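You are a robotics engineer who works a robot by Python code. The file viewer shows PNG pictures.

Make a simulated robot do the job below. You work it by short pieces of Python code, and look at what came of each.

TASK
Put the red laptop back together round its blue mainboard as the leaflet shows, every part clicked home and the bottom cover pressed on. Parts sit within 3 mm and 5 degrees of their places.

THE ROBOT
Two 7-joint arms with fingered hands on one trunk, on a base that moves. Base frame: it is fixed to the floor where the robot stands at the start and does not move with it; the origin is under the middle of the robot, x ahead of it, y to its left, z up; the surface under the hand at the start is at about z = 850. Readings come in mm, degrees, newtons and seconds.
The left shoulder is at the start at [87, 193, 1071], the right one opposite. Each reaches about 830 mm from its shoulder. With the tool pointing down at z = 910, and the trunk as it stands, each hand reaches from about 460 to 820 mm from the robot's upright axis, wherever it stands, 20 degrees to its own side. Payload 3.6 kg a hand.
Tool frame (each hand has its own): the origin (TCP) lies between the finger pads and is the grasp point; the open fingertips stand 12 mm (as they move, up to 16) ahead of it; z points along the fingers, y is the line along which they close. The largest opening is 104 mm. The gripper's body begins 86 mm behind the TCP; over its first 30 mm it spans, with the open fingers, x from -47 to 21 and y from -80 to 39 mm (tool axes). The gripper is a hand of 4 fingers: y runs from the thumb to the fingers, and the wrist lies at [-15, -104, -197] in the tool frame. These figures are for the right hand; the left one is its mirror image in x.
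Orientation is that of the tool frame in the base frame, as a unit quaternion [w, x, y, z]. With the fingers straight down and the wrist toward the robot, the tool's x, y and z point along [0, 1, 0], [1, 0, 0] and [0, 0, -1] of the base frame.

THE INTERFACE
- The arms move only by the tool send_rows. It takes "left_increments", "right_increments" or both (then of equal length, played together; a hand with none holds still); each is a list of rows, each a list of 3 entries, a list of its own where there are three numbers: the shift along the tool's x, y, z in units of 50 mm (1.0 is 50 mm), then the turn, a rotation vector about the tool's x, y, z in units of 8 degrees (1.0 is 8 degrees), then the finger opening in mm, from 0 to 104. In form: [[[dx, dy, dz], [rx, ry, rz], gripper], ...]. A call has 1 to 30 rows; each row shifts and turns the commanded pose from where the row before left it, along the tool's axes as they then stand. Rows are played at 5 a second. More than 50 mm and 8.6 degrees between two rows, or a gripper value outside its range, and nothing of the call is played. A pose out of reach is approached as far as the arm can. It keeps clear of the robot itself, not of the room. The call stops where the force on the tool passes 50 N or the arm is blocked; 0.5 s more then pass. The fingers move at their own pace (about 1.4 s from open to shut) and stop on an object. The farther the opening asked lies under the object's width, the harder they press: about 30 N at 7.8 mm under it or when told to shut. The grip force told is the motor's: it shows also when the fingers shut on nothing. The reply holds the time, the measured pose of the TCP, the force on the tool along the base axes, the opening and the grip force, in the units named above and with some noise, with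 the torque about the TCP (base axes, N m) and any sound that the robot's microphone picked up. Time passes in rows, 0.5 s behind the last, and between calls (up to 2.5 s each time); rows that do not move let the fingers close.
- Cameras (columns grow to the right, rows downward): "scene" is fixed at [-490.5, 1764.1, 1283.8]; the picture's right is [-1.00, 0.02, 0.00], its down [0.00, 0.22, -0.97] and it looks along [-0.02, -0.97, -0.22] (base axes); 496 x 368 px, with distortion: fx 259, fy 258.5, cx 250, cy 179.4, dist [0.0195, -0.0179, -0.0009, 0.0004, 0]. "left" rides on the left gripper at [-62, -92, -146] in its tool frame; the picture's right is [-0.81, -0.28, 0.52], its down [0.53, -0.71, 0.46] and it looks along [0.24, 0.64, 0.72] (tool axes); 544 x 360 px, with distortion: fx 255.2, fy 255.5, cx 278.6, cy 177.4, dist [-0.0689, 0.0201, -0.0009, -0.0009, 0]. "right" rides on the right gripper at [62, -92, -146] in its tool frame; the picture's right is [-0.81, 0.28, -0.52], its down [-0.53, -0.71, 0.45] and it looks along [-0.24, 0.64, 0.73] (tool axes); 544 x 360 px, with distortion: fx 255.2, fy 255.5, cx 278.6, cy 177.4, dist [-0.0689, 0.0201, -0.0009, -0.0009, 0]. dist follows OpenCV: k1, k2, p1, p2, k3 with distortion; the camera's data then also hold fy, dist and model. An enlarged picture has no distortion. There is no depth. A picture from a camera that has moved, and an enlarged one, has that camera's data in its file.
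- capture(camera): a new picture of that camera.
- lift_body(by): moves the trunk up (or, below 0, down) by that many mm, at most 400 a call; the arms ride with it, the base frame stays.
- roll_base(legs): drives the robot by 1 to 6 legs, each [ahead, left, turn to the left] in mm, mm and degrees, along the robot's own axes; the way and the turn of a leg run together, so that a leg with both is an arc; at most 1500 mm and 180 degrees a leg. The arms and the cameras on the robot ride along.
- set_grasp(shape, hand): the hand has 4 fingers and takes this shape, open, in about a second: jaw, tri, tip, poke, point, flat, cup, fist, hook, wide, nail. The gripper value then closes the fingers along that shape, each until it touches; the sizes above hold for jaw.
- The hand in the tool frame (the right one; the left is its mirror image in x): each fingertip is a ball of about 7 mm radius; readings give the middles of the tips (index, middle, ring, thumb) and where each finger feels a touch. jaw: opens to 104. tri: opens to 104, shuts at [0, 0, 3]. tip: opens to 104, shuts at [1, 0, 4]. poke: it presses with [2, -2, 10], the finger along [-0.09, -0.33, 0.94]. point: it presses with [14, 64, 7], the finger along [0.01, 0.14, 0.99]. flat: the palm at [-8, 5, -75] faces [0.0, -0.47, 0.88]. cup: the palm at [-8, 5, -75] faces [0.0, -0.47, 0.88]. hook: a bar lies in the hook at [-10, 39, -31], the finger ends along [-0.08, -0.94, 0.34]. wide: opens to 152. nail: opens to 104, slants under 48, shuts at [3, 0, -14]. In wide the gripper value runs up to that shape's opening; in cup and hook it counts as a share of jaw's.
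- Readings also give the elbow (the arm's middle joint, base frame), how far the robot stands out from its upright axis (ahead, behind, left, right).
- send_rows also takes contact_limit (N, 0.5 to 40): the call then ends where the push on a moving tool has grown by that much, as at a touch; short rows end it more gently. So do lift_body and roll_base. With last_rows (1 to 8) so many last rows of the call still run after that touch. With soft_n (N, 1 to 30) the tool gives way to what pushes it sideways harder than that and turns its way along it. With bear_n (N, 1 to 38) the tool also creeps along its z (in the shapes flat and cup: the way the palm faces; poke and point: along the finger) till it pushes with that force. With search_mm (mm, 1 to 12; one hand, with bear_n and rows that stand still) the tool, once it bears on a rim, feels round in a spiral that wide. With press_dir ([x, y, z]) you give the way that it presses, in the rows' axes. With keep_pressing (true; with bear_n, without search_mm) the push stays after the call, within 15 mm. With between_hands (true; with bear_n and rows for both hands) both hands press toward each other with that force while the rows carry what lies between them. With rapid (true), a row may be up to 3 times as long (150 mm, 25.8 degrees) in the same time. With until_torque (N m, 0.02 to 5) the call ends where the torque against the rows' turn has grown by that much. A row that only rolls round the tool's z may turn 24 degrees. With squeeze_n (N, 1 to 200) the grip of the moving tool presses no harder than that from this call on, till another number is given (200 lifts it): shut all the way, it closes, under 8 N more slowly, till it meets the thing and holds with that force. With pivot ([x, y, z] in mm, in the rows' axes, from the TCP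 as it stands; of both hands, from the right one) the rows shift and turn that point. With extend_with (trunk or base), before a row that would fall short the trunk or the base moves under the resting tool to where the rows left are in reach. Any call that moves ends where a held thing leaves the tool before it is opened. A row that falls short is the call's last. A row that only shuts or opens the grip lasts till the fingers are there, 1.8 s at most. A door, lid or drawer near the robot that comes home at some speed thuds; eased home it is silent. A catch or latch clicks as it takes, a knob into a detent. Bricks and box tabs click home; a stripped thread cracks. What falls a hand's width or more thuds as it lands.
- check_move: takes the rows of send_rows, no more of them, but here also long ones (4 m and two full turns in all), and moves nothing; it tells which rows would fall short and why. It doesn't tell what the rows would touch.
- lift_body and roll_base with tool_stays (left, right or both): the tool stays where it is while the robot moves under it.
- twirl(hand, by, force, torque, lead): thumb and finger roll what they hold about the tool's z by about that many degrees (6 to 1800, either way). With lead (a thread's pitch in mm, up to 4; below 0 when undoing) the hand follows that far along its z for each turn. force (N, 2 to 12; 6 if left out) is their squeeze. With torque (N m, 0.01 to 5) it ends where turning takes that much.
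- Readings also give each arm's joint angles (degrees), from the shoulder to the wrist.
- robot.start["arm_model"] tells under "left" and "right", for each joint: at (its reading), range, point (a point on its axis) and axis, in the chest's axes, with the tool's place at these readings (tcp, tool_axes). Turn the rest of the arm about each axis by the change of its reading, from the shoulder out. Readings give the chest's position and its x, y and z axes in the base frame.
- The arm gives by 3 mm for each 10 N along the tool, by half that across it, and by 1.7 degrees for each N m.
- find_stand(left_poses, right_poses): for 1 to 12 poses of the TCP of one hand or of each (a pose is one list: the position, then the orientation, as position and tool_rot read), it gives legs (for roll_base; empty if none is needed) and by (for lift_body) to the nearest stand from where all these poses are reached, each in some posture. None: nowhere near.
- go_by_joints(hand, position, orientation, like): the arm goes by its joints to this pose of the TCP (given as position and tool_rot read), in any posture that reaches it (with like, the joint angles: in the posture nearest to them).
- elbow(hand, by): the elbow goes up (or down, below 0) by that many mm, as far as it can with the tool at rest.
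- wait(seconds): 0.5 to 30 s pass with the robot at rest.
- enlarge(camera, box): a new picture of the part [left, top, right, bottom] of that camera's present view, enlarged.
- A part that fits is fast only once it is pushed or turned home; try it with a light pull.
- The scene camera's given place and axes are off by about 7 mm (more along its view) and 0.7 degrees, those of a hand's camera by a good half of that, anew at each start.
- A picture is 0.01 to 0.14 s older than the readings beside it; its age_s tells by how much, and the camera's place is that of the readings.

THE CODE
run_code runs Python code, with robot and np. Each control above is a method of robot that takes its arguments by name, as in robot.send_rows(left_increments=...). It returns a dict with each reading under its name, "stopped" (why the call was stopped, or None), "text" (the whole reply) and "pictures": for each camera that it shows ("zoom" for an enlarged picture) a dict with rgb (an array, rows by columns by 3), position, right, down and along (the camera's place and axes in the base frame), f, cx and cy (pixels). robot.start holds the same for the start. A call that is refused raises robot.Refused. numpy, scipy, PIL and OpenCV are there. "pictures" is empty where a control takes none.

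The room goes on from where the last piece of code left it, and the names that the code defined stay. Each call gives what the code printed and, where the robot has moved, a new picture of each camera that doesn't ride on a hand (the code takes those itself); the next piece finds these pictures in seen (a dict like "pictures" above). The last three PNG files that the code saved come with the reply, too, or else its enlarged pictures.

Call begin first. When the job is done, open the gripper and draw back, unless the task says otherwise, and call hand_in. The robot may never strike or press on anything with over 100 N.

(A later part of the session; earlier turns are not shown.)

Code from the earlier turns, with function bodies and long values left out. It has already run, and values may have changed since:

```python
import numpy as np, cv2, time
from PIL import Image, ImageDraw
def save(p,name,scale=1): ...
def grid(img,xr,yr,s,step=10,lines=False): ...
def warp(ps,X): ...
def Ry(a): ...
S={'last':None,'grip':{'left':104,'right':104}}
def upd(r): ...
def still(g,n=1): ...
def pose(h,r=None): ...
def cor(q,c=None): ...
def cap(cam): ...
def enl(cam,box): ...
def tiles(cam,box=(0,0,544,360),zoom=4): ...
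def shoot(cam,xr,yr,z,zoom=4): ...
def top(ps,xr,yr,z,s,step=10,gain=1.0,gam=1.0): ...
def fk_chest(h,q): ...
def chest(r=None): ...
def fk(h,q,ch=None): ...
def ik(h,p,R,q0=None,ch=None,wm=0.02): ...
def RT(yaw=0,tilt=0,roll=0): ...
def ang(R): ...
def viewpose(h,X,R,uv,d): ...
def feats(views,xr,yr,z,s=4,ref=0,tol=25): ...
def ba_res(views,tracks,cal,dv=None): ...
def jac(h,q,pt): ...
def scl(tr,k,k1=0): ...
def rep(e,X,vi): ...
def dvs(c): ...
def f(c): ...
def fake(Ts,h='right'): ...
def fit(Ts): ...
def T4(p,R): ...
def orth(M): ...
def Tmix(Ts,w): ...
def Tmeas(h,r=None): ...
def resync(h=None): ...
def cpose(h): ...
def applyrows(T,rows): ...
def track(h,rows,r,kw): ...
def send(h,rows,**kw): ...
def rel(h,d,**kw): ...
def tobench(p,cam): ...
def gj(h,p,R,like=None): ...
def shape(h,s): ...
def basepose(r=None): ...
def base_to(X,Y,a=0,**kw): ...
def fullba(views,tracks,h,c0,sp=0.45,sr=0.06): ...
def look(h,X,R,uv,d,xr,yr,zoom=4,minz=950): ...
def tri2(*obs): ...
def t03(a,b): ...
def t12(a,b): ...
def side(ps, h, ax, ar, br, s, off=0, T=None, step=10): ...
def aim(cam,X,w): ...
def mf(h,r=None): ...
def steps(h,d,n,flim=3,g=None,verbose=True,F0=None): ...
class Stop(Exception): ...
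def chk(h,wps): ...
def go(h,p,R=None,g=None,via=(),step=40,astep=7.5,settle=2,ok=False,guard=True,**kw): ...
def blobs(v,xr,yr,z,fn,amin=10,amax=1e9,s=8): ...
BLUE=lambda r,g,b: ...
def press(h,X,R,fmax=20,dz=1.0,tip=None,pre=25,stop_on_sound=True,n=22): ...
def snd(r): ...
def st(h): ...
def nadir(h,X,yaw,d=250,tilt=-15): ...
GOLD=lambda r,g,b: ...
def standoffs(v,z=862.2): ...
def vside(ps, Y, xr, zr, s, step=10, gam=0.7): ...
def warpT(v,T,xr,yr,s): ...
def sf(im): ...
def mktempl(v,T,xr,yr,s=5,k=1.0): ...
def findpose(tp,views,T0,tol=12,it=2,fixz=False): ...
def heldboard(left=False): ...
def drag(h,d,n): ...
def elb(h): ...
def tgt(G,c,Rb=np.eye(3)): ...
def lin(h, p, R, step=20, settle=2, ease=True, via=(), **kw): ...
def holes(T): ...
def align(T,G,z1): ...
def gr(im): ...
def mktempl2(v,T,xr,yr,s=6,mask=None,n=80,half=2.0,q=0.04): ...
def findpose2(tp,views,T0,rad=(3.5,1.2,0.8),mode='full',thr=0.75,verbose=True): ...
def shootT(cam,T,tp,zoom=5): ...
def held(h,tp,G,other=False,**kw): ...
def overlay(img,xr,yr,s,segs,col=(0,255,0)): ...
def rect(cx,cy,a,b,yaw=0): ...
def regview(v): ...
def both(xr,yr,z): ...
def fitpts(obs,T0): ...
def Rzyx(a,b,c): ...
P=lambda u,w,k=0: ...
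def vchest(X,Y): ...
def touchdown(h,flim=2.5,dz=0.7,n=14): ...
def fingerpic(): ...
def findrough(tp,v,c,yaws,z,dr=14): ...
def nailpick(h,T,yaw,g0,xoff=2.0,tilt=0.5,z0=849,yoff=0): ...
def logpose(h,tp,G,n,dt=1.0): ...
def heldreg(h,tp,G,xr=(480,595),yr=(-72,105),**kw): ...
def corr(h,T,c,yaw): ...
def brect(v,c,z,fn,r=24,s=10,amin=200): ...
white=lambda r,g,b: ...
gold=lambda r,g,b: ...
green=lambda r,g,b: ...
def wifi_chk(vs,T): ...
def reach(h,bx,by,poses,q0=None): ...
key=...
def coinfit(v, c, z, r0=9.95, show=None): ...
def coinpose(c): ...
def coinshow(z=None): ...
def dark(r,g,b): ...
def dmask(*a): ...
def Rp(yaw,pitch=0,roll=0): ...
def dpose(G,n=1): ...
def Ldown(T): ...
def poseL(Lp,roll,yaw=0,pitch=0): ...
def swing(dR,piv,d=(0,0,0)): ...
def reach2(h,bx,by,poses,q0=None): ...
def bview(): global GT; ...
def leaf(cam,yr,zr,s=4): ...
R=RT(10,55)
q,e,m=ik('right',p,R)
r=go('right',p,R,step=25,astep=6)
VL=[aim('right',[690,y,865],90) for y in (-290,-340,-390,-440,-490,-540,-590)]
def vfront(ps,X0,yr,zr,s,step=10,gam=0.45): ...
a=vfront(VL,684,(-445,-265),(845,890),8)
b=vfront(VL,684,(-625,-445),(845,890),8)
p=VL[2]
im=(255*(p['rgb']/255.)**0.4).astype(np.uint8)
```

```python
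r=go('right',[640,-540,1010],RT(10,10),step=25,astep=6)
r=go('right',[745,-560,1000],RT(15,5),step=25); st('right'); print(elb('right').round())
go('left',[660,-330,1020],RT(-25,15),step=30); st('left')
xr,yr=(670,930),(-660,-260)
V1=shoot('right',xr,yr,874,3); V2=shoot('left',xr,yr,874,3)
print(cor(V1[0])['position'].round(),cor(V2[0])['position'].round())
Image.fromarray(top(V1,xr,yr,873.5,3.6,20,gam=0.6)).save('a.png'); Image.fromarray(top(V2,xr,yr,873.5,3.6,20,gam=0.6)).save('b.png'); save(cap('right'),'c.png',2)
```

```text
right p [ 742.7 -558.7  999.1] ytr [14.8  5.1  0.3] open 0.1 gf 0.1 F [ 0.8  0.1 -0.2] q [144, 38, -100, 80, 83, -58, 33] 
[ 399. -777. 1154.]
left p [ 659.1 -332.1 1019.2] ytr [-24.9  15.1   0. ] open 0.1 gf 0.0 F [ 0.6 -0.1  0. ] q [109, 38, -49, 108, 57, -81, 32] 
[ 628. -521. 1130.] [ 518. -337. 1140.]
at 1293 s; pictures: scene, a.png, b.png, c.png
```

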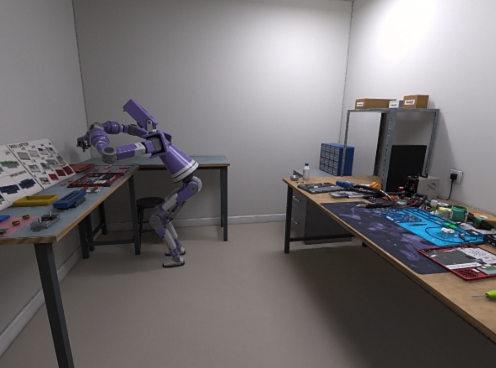

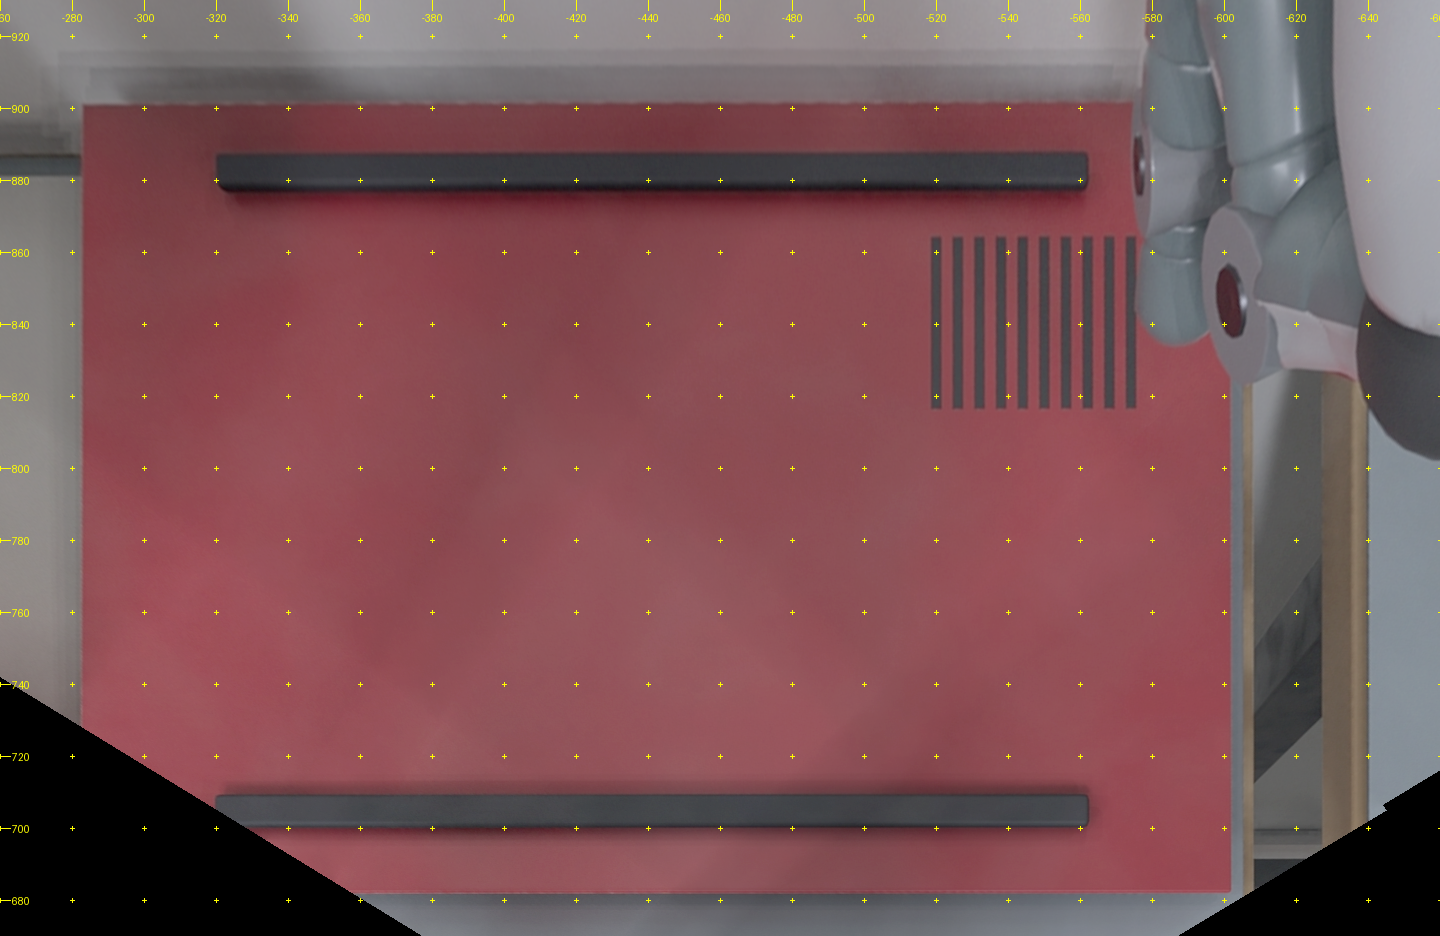

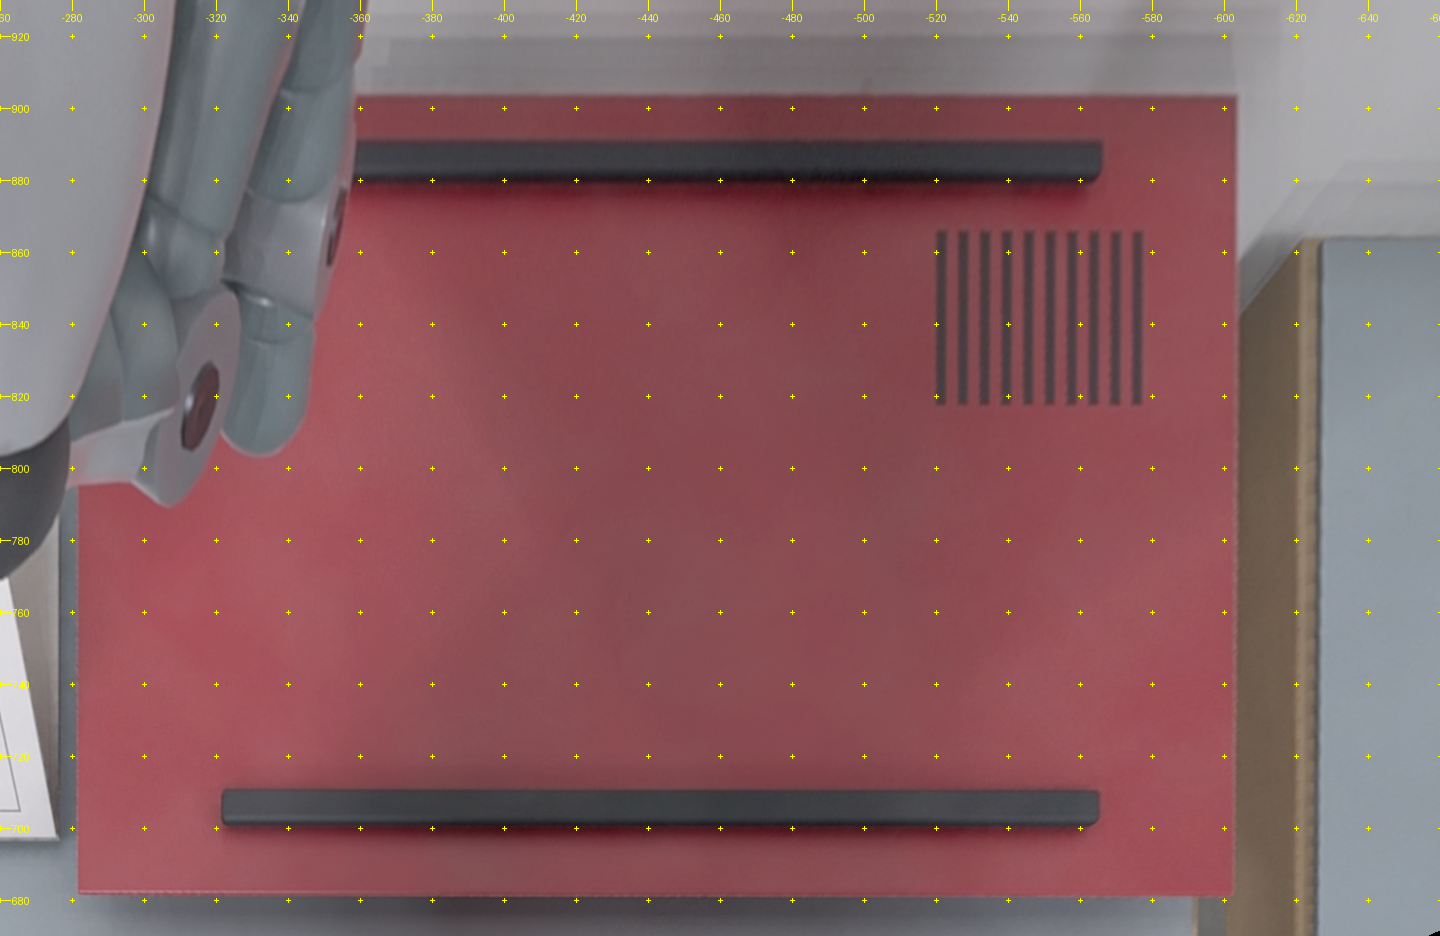

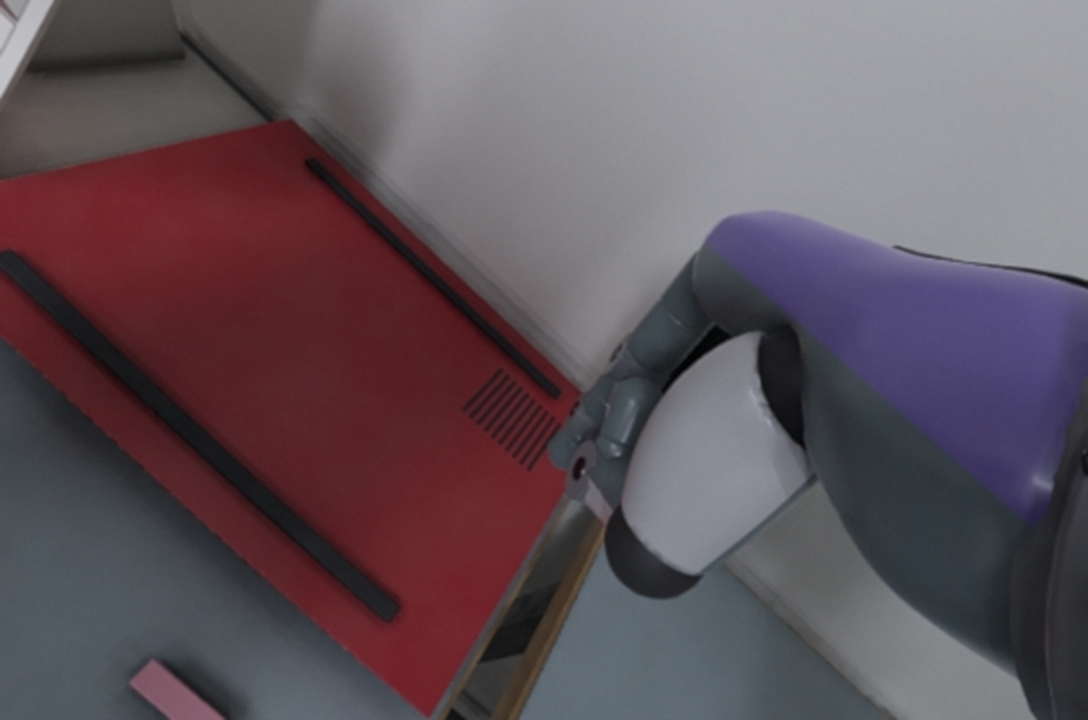

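```python
print(tri2((V1,[816.6,-518.7,873.5]),(V2,[817.6,-520.2,873.5])),tri2((V1,[864.3,-575.3,873.5]),(V2,[865.8,-577.4,873.5])),tri2((V1,[682.3,-601.6,873.5]),(V2,[681.4,-602.6,873.5])))
go('left',[640,-260,1000],RT(-55,15),step=30)
go('right',[690,-470,950],RT(5,2),step=25)
shape('right','nail')
go('right',[704.5,-444,900],RT(0,0.5),g=12,step=15); go('right',[704.5,-444,880],RT(0,0.5),step=8,settle=4); st('right')
v1=shoot('right',(675,735),(-480,-380),875,5); v2=shoot('left',(675,735),(-480,-380),875,6)
Image.fromarray(np.vstack([top(v,(675,735),(-480,-380),875,9,10,gam=0.6) for v in (v1,v2)])).save('a.png')
save(aim('left',[704,-444,880],80),'b.png',2)
```

```text
(array([ 815.1, -518.7,  875.7]), np.float64(0.06)) (array([ 861.6, -574.6,  876.6]), np.float64(0.12)) (array([ 681.6, -601.8,  874. ]), np.float64(0.64))
[] 97.8 [[-0.1, 56.8, 2.6], [-9.3, -4.2, -46.6], [-24.6, -6.7, -55.7], [-0.1, -57.1, 1.8]]
right p [ 703.4 -443.8  879.3] ytr [0.2 0.4 0.2] open 12.2 gf 0.0 F [-0.1 -0.  -0.2] q [136, 22, -107, 87, 65, -64, 75]
at 1300 s; pictures: scene, a.png, b.png
```

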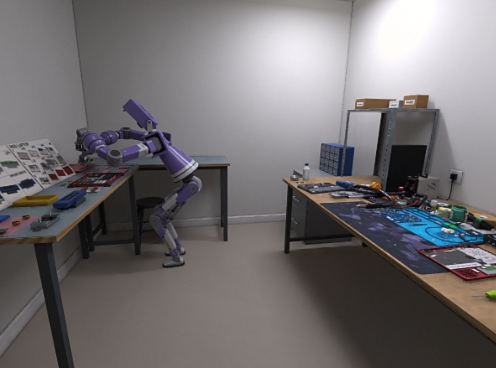

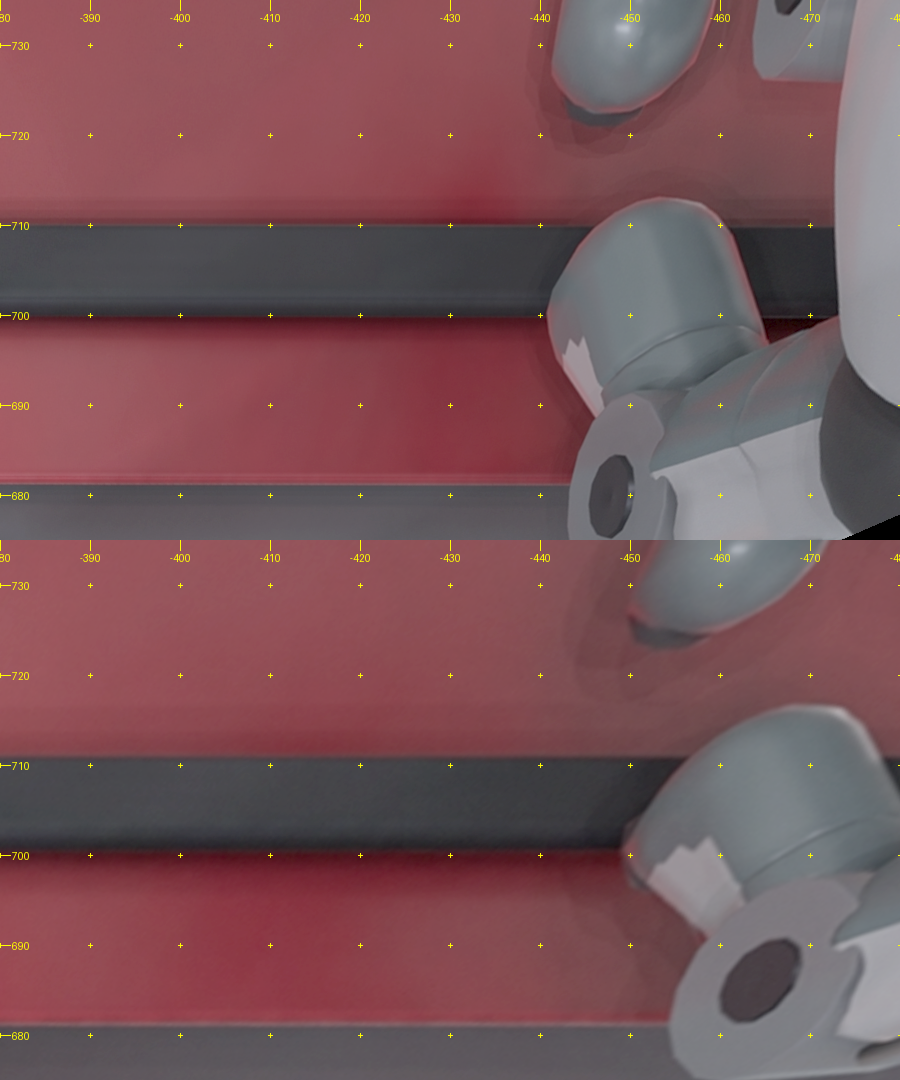

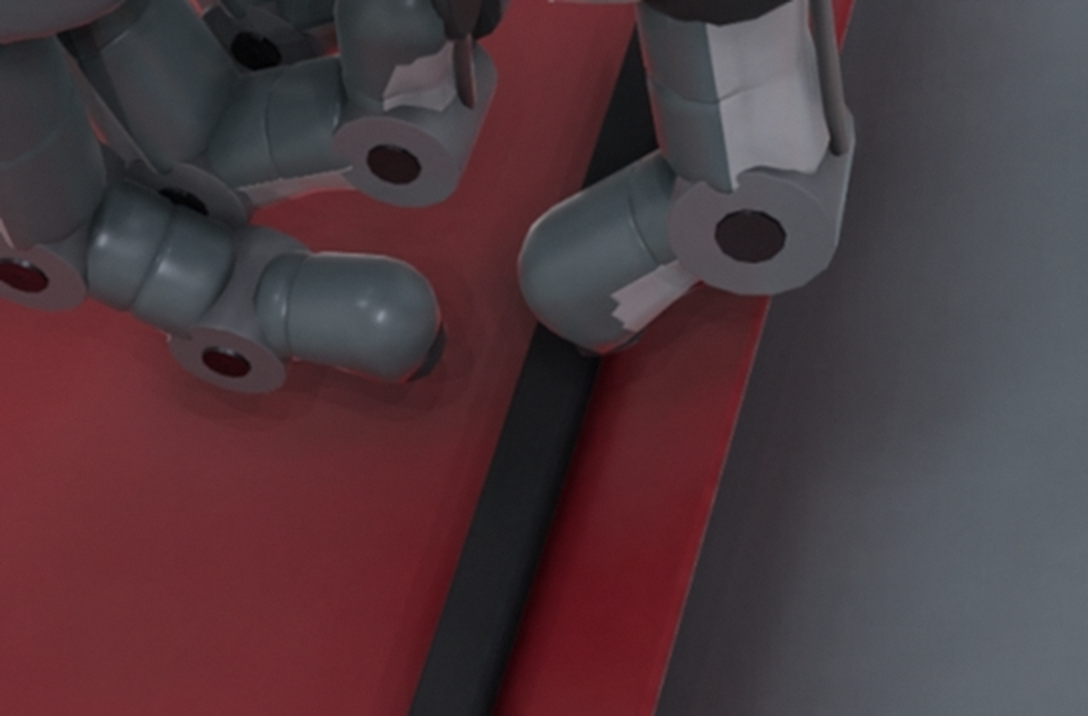

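```python
go('right',[704.3,-444,872],RT(0,0.5),step=4,settle=4); st('right')
F00=mf('right')
touchdown('right',flim=2.2); st('right')
save(aim('left',[704,-444,878],70),'a.png',1)
r=send('right',still(0,7),squeeze_n=8,bear_n=2); S['grip']['right']=0; st('right'); print(snd(r), r[key]); resync('right')
save(aim('left',[704,-444,878],70),'b.png',2)
```

```text
right p [ 704.2 -443.5  870.8] ytr [0.2 0.6 0.2] open 12.2 gf 0.0 F [ 0.   0.2 -0.1] q [135, 22, -108, 87, 64, -64, 76] 
  z 866.3 867.7 [ 0.4 -0.4  0.6] [[6.1, 13.2, -6.6], None, None, None]
  z 865.6 867.8 [ 0.4 -0.6  2.6] [[6.9, 11.8, -7.2], None, None, None]
right p [ 704.7 -444.   867.8] ytr [0.2 0.6 0.2] open 12.0 gf 0.1 F [ 0.4 -0.4  2.4] q [135, 22, -109, 87, 64, -62, 76] [[6.9, 11.8, -7.2], None, None, None]
right p [ 705.  -444.2  867.7] ytr [0.2 0.6 0.2] open 5.5 gf 8.1 F [ 1.  -0.2  1.9] q [135, 22, -109, 87, 64, -62, 76] [[2.1, 3.8, -8.2], None, None, [0.0, -6.1, -8.7]]
[] [[3.3, 7.8, -14.3], [-8.9, -2.8, -58.3], [-24.8, -4.9, -64.7], [3.0, -12.5, -15.7]]
at 1311 s; pictures: scene, a.png, b.png
```

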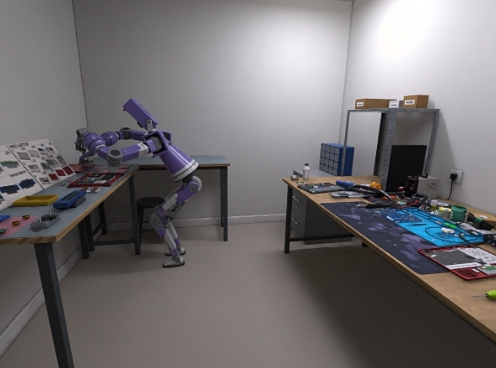

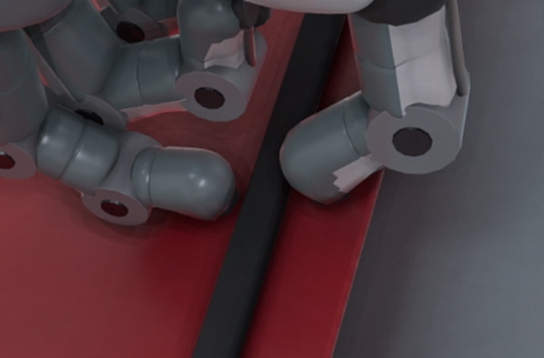

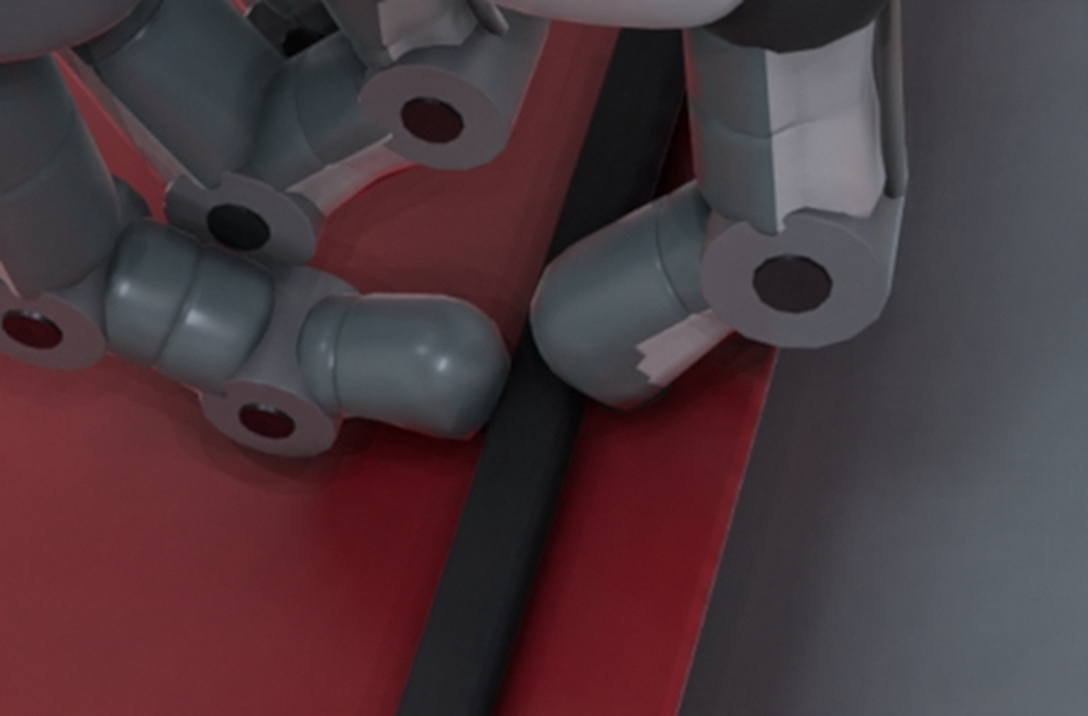

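```python
def edgez(X0=681.5,Y=-400):
    v=[aim('left',[X0,Y,875],50)]
    im=vfront(v,X0,(Y-8,Y+8),(866,896),12,0,gam=1.0).astype(float)
    red=(im[...,0]-im[...,2]).mean(1); idx=np.where(red>25)[0]
    return round(896-idx.max()/12,2) if len(idx) else None
print('edge',edgez())
for i in range(5):
    F=steps('right',[0,0,1.0],1,flim=99,F0=F00); print('   edge',edgez(),S['last'].get('right_touch'),S['last']['right_finger_force'])
save(aim('left',[704,-444,878],70),'b.png',2)
```

```text
Traceback (most recent call last):
  File "code200", line 6, in <module>
    print('edge',edgez())
                 ~~~~~^^
  File "code200", line 3, in edgez
    im=vfront(v,X0,(Y-8,Y+8),(866,896),12,0,gam=1.0).astype(float)
       ~~~~~~^^^^^^^^^^^^^^^^^^^^^^^^^^^^^^^^^^^^^^^
  File "code196", line 6, in vfront
    return grid(im,zr,yr,s,step)
ZeroDivisionError: division by zero
at 1311 s; pictures: 4036_zoom.png
```

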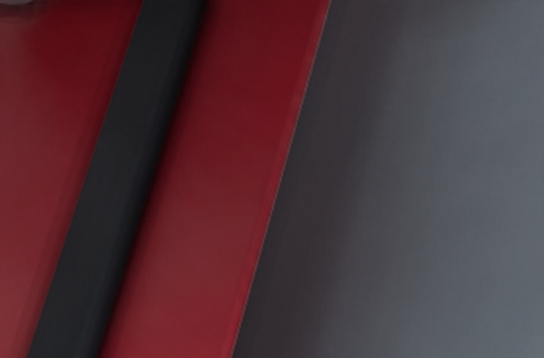

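```python
def edgez(X0=681.5,Y=-400,cam='left'):
    v=[aim(cam,[X0,Y,875],60)]; s=12
    gy,gx=np.mgrid[0:30*s,0:10*s]; X=np.stack([np.full(gy.shape,float(X0)),Y+5-gx/s,896-gy/s],-1)
    im=warp([cor(p) for p in v],X).astype(float)
    red=(im[...,0]-im[...,2]).mean(1); idx=np.where(red>25)[0]
    return round(896-idx.max()/s,2) if len(idx) else None
print('edge',edgez())
for i in range(5):
    F=steps('right',[0,0,1.0],1,flim=99,F0=F00); print('   edge',edgez(),S['last'].get('right_touch'),S['last']['right_finger_force'])
save(aim('left',[704,-444,878],70),'b.png',2)
```

```text
edge 872.58
 cmd [ 704.9 -444.2  868.5] meas [ 705. -443.  868.] F [-0.1 -0.5 -0.8] op 4.9
   edge 872.5 [[0.8, 2.9, -8.7], None, None, [0.2, -5.5, -8.9]] 7.7
 cmd [ 704.9 -444.2  869.5] meas [ 704.8 -443.5  867.9] F [ 0.2 -0.3 -0.7] op 4.8
   edge 873.33 [[1.1, 2.9, -9.2], None, None, [-0.5, -5.9, -8.6]] 8.2
 cmd [ 704.9 -444.2  870.5] meas [ 704.3 -443.6  868.7] F [-0.4 -0.1 -0.8] op 4.8
   edge 874.33 [[0.0, 3.2, -9.9], None, None, [-0.4, -6.6, -8.9]] 7.7
 cmd [ 704.9 -444.2  871.5] meas [ 703.9 -444.7  871.4] F [-0.4 -0.4 -0.4] op 4.7
   edge 876.42 [[1.4, 2.8, -8.5], None, None, [-0.3, -6.3, -9.2]] 8.2
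 cmd [ 704.9 -444.2  872.5] meas [ 705.5 -444.1  870.9] F [-0.2 -0.3 -0.9] op 4.7
   edge 877.25 [[1.7, 3.6, -8.9], None, None, [0.4, -5.5, -8.4]] 7.8
at 1316 s; pictures: scene, b.png
```

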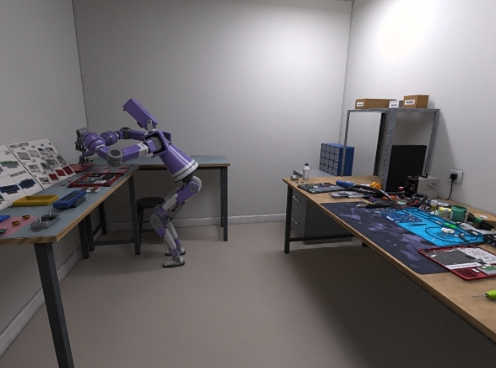

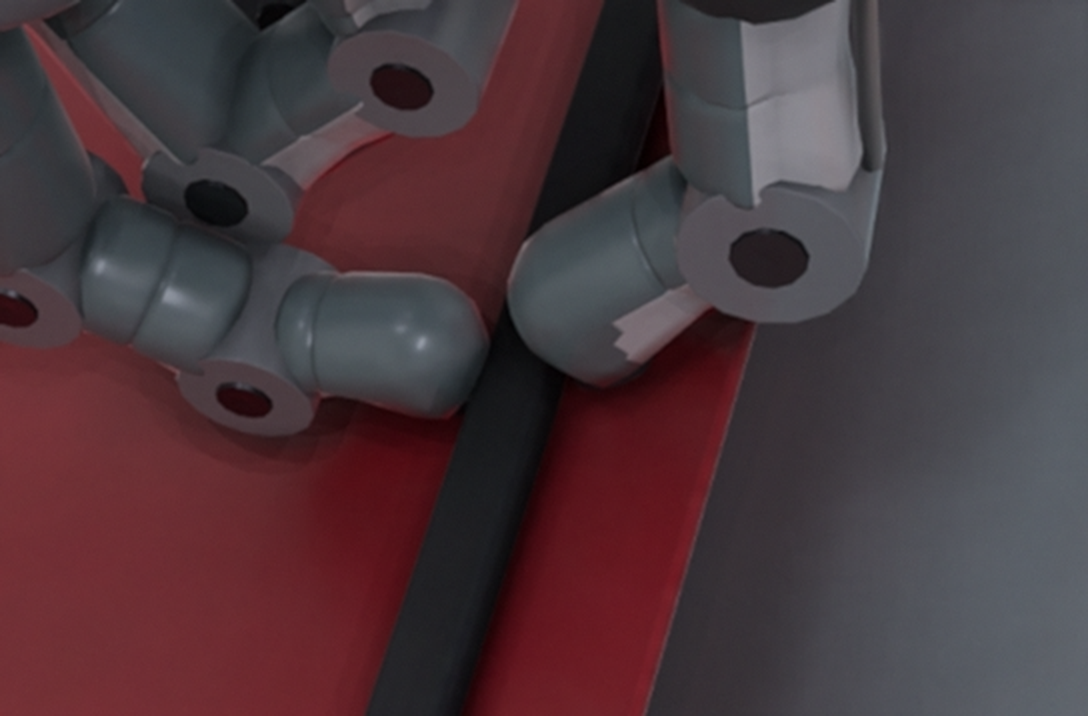

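```python
for i in range(10):
    r=upd(robot.wait(seconds=2)); print(r['time'],edgez(),edgez(cam='right'),pose('right')[0].round(1),r['right_opening'],r['right_finger_force'],r.get('right_touch'),(mf('right')-F00).round(1))
save(aim('left',[704,-444,878],70),'b.png',1)
```

```text
1317.6 876.33 876.75 [ 705.5 -444.   870.9] 3.8 7.9 [[0.2, 3.3, -8.5], None, None, [0.3, -5.5, -7.7]] [-0.1 -0.2 -0.8]
1319.6 876.33 876.67 [ 705.5 -444.1  870.9] 3.8 7.7 [[0.5, 3.0, -7.3], None, None, [-0.7, -6.5, -7.3]] [ 0.  -0.3 -0.6]
1321.6 876.33 876.67 [ 705.5 -444.1  870.9] 3.8 7.7 [[-0.3, 3.2, -7.6], None, None, [-0.5, -6.3, -8.2]] [ 0.  -0.1 -0.8]
1323.6 876.25 876.67 [ 705.5 -444.1  870.9] 3.8 7.8 [[-0.4, 2.9, -8.3], None, None, [-0.2, -6.0, -7.5]] [-0.  -0.2 -0.5]
1325.6 876.25 876.67 [ 705.5 -444.1  870.9] 3.8 8.1 [[0.2, 2.8, -7.2], None, None, [-0.3, -6.8, -7.3]] [-0.1 -0.3 -0.7]
1327.6 876.25 876.67 [ 705.5 -444.1  870.9] 3.8 8.0 [[-0.3, 3.5, -7.7], None, None, [-0.4, -6.0, -8.6]] [ 0.1 -0.3 -0.7]
1329.6 876.33 876.67 [ 705.5 -444.1  870.9] 3.8 7.8 [[0.2, 3.2, -8.4], None, None, [0.3, -6.4, -8.2]] [-0.1 -0.2 -0.9]
1331.6 876.25 876.58 [ 705.5 -444.1  870.9] 3.8 8.2 [[-0.2, 3.2, -8.1], None, None, [-0.9, -6.3, -8.5]] [ 0.2 -0.3 -0.8]
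1333.6 876.25 876.67 [ 705.5 -444.1  870.9] 3.8 7.8 [[-0.4, 2.7, -7.7], None, None, [-0.1, -6.3, -8.3]] [ 0.1 -0.3 -0.8]
1335.6 876.25 876.58 [ 705.5 -444.1  870.9] 3.8 8.1 [[0.0, 2.5, -8.2], None, None, [-0.3, -6.6, -7.9]] [-0.3 -0.1 -0.7]
at 1336 s; pictures: scene, b.png
```

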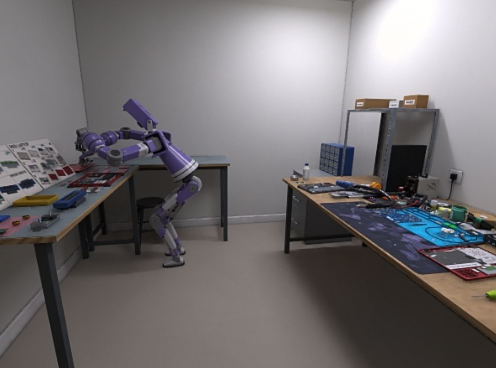

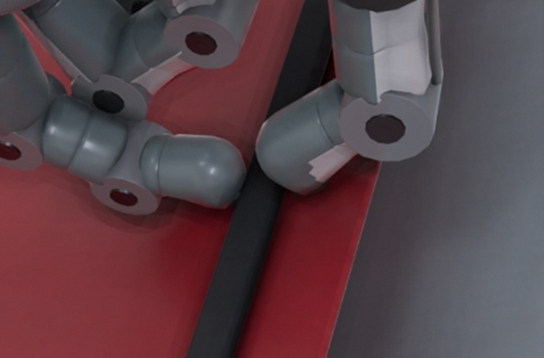

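```python
p,R=cpose('right')
go('right',[p[0],p[1],870],R,step=1.5,settle=2,ok=True)
for i in range(6):
    F=steps('right',[-4,0,0],1,flim=99,F0=F00); print('   ',S['last'].get('right_touch'),S['last']['right_finger_force'])
    if np.linalg.norm(F)>3.5 or not S['last'].get('right_touch'): break
st('right')
xr,yr=(630,930),(-660,-260)
V2=shoot('left',xr,yr,874,3)
Image.fromarray(top(V2,xr,yr,874.5,3,20,gam=0.6)).save('a.png'); save(aim('left',[700,-444,890],130),'b.png',2); save(cap('right'),'c.png',2)
```

```text
cmd [ 700.2 -444.1  869.2] meas [ 698.7 -445.1  869.4] F [ 0.4 -0.5 -0.9] op 3.8
    [[-0.1, 2.6, -7.7], None, None, [0.0, -6.1, -8.1]] 7.5
 cmd [ 696.2 -444.   869.2] meas [ 696.4 -444.1  869. ] F [ 0.1 -0.1 -0.7] op 3.8
    [[0.5, 2.7, -7.4], None, None, [0.0, -5.9, -8.1]] 7.7
 cmd [ 692.1 -443.8  869. ] meas [ 692.1 -443.1  868.3] F [ 0.2 -0.4 -0.6] op 3.8
    [[-0.3, 3.4, -8.0], None, None, [-0.1, -5.8, -8.4]] 7.6
 cmd [ 688.1 -443.7  869.1] meas [ 687.6 -443.1  869.3] F [ 0.1 -0.2 -0.8] op 3.8
    [[-0.5, 3.2, -7.9], None, None, [-0.1, -6.2, -8.1]] 8.6
 cmd [ 683.9 -443.9  869.1] meas [ 682.3 -445.6  869.1] F [-0.4 -0.2 -1. ] op 3.8
    [[0.4, 3.2, -8.0], None, None, [-1.2, -5.8, -9.1]] 7.6
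 cmd [ 679.9 -443.9  869.2] meas [ 679.7 -444.3  869.7] F [-0.1 -0.4 -0.9] op 3.8
    [[-0.2, 3.0, -8.6], None, None, [-0.6, -6.0, -7.3]] 7.9
right p [ 679.7 -444.3  869.7] ytr [0.2 0.4 0.2] open 3.8 gf 7.9 F [-0.1 -0.2 -1. ] q [136, 24, -108, 94, 62, -65, 80] [[-0.2, 3.0, -8.6], None, None, [-0.6, -6.0, -7.3]]
at 1342 s; pictures: scene, a.png, b.png, c.png
```

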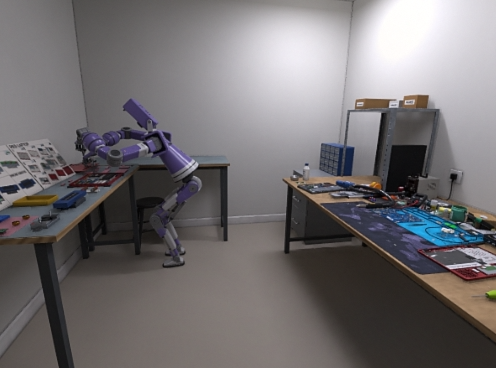

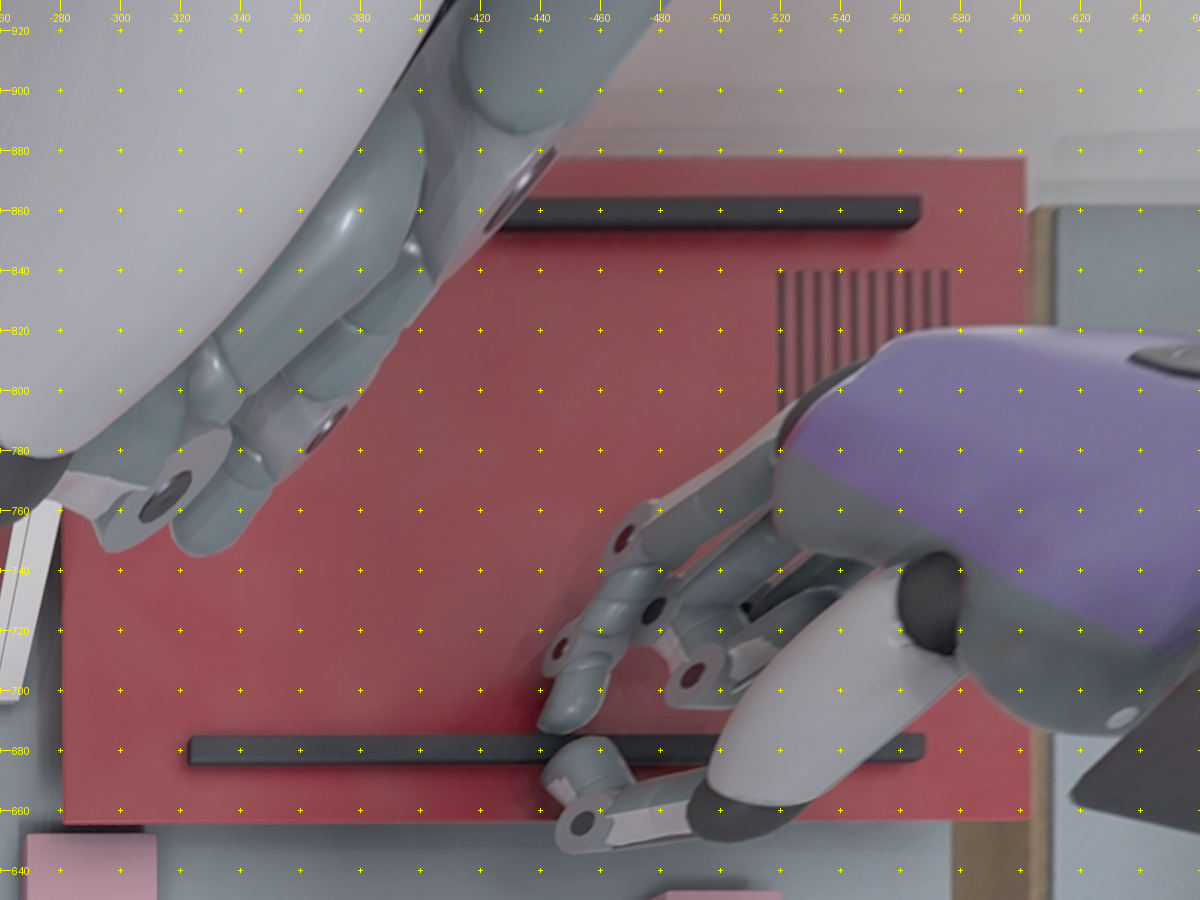

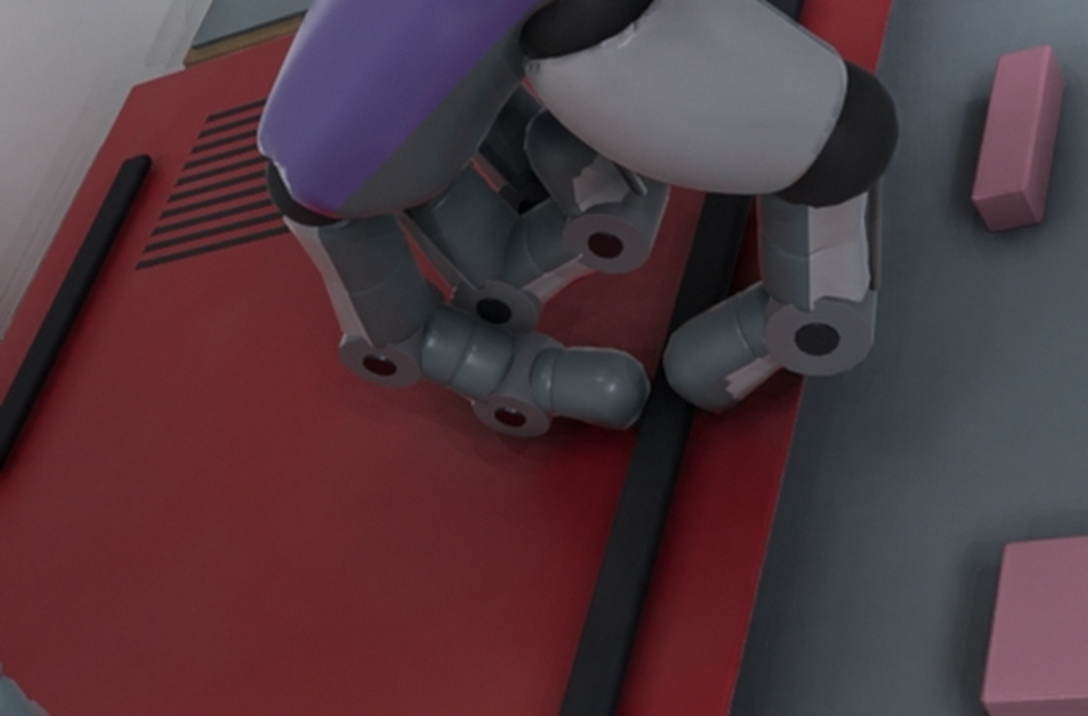

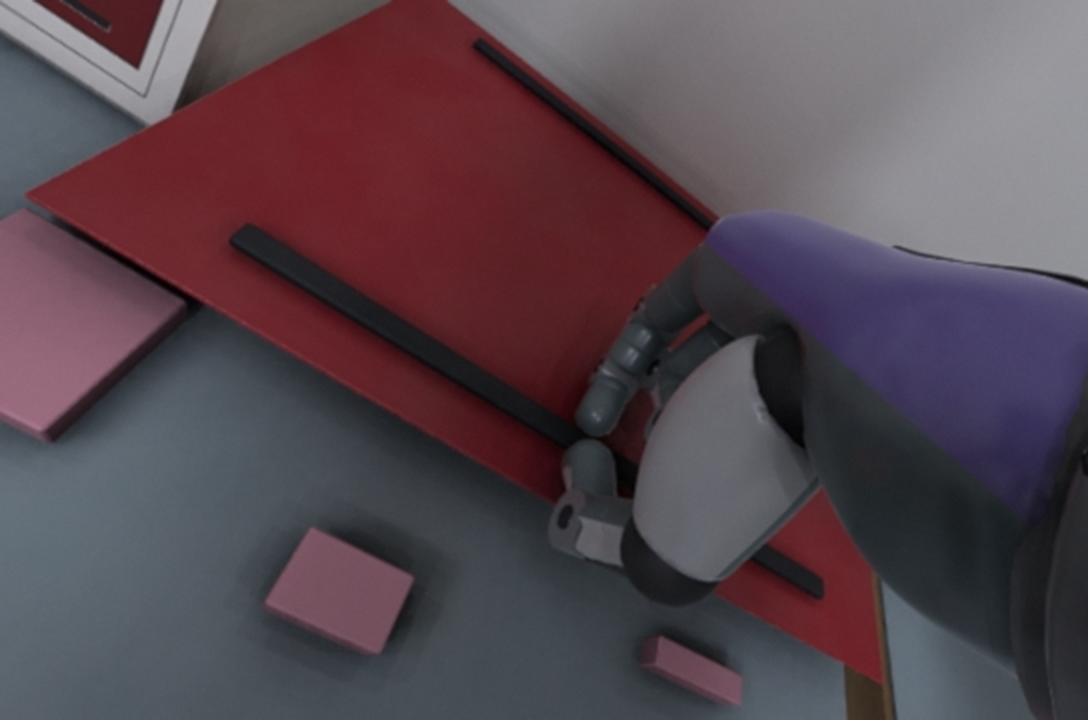

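```python
for i in range(3):
    F=steps('right',[-1.5,0,0],1,flim=99,F0=F00); print('   ',S['last'].get('right_touch'),S['last']['right_finger_force'])
    if F[0]>1.8 or not S['last'].get('right_touch'): break
p,R=cpose('right')
go('right',[p[0]+(1 if F[0]>1.8 else 0),p[1],867.8],R,step=1.5,settle=3,ok=True); st('right')
r=send('right',still(13,5),squeeze_n=200); S['grip']['right']=13; st('right')
p,R=cpose('right')
go('right',p+[0,0,8],R,step=4,ok=True); go('right',p+[0,-20,50],R,step=20,ok=True)
PR=[([760,-540,920],RT(0,3)),([851,-540,890],RT(0,3)),([851,-540,867],RT(0,3)),([740,-540,890],RT(0,3))]
PL=[([660,-330,930],RT(0,3)),([675,-344,890],RT(0,3)),([675,-344,867],RT(0,3)),([564,-344,890],RT(0,3))]
for bx in (60,90,120,150):
    for by in (-500,-440,-380):
        print(bx,by,'R',reach('right',bx,by,PR),' L',reach('left',bx,by,PL))
PR=[([571,-144,890],RT(0,3)),([571,-144,867],RT(0,3))]; PL=[([395,52,890],RT(0,3)),([395,52,867],RT(0,3))]
for bx in (-160,-130,-100,-70):
    for by in (-100,-46,10):
        print(bx,by,'R',reach('right',bx,by,PR),' L',reach('left',bx,by,PL))
```

```text
cmd [ 678.4 -443.9  869.2] meas [ 678.5 -443.9  869.2] F [ 0.3  0.1 -0.6] op 3.8
    [[0.2, 2.4, -7.4], None, None, [0.9, -6.1, -7.6]] 7.9
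 cmd [ 676.7 -444.   869.2] meas [ 675.3 -445.3  869.8] F [ 0.8 -0.1 -1.1] op 3.8
    [[0.1, 3.4, -7.7], None, None, [0.1, -6.1, -8.6]] 8.4
 cmd [ 675.2 -444.   869.2] meas [ 676.8 -444.3  868. ] F [ 4.2  0.1 -0.9] op 3.7
    [[-0.2, 2.7, -8.3], None, None, [0.0, -5.7, -8.0]] 7.2
right p [ 676.6 -443.9  868. ] ytr [0.2 0.6 0.2] open 3.9 gf 8.2 F [ 0.5 -0.2  1.5] q [136, 24, -108, 94, 62, -65, 81] [[-0.2, 2.6, -7.7], None, None, [0.0, -6.8, -7.8]]
right p [ 677.  -444.5  867.6] ytr [0.2 0.6 0.2] open 13.5 gf 0.1 F [ 0.1 -0.1  0.7] q [136, 24, -108, 94, 62, -65, 81] 
60 -500 R  33/ 70    9/ 11!   9/ 11!  36/ 78   L  24/105   29/102   31/102   14/129 
60 -440 R  32/ 75   21/ 23   21/ 23   38/ 82   L  24/104   28/100   31/100   16/127 
60 -380 R  32/ 77   28/ 30   28/ 30   38/ 84   L  24/100   28/ 96   30/ 96   21/122 
90 -500 R  31/ 80   29/ 42   29/ 42   33/ 87   L  24/113   28/110   31/110    8/135 
90 -440 R  30/ 85   38/ 49   38/ 49   33/ 91   L  24/111   28/108   30/108   10/133 
90 -380 R  30/ 87   39/ 52   41/ 52   35/ 93   L  24/108   28/104   29/104   15/128 
120 -500 R  30/ 89   36/ 58   35/ 58   32/ 95   L  23/120   26/117   26/117    1/142 
120 -440 R  29/ 94   37/ 63   39/ 63   31/100   L  23/118   27/115   28/115    4/139 
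120 -380 R  28/ 95   37/ 66   39/ 66   32/101   L  23/115   27/111   29/111    9/134 
150 -500 R  28/ 98   36/ 70   38/ 70   31/103   L  16/127   19/124   19/124    0/143!
150 -440 R  28/102   35/ 75   37/ 75   31/107   L  18/125   21/122   21/122    0/143!
150 -380 R  27/104   35/ 77   37/ 77   31/109   L  22/121   25/118   25/118    3/140 
-160 -100 R  36/ 59   36/ 59   L  24/117   26/117 
-160 -46 R  37/ 63   39/ 63   L  24/115   26/115 
-160 10 R  37/ 66   39/ 66   L  23/111   25/111 
-130 -100 R  35/ 71   37/ 71   L  19/124   19/124 
-130 -46 R  35/ 75   37/ 75   L  21/122   21/122 
-130 10 R  34/ 77   37/ 77   L  23/118   25/118 
-100 -100 R  34/ 81   36/ 81   L  12/131   12/131 
-100 -46 R  33/ 85   35/ 85   L  14/129   14/129 
-100 10 R  33/ 87   35/ 87   L  18/125   18/125 
-70 -100 R  32/ 90   34/ 90   L   6/137    6/137 
-70 -46 R  32/ 94   34/ 94   L   8/135    8/135 
-70 10 R  31/ 96   33/ 96   L  12/131   12/131
at 1350 s; pictures: scene
```

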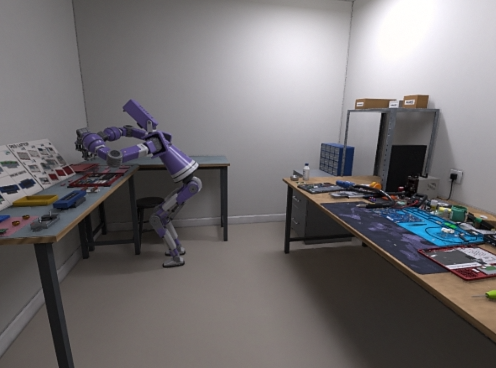

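```python
p=enl('scene',[70,90,250,280]); save(p,'a.png',2)
ps=robot.enlarge(camera='scene',box=[60,150,200,290])['pictures']['zoom']
Image.fromarray((255*(ps['rgb']/255.)**0.6).astype(np.uint8)).resize((ps['rgb'].shape[1]*2,ps['rgb'].shape[0]*2)).save('b.png')
```

```text
at 1350 s; pictures: a.png, b.png
```

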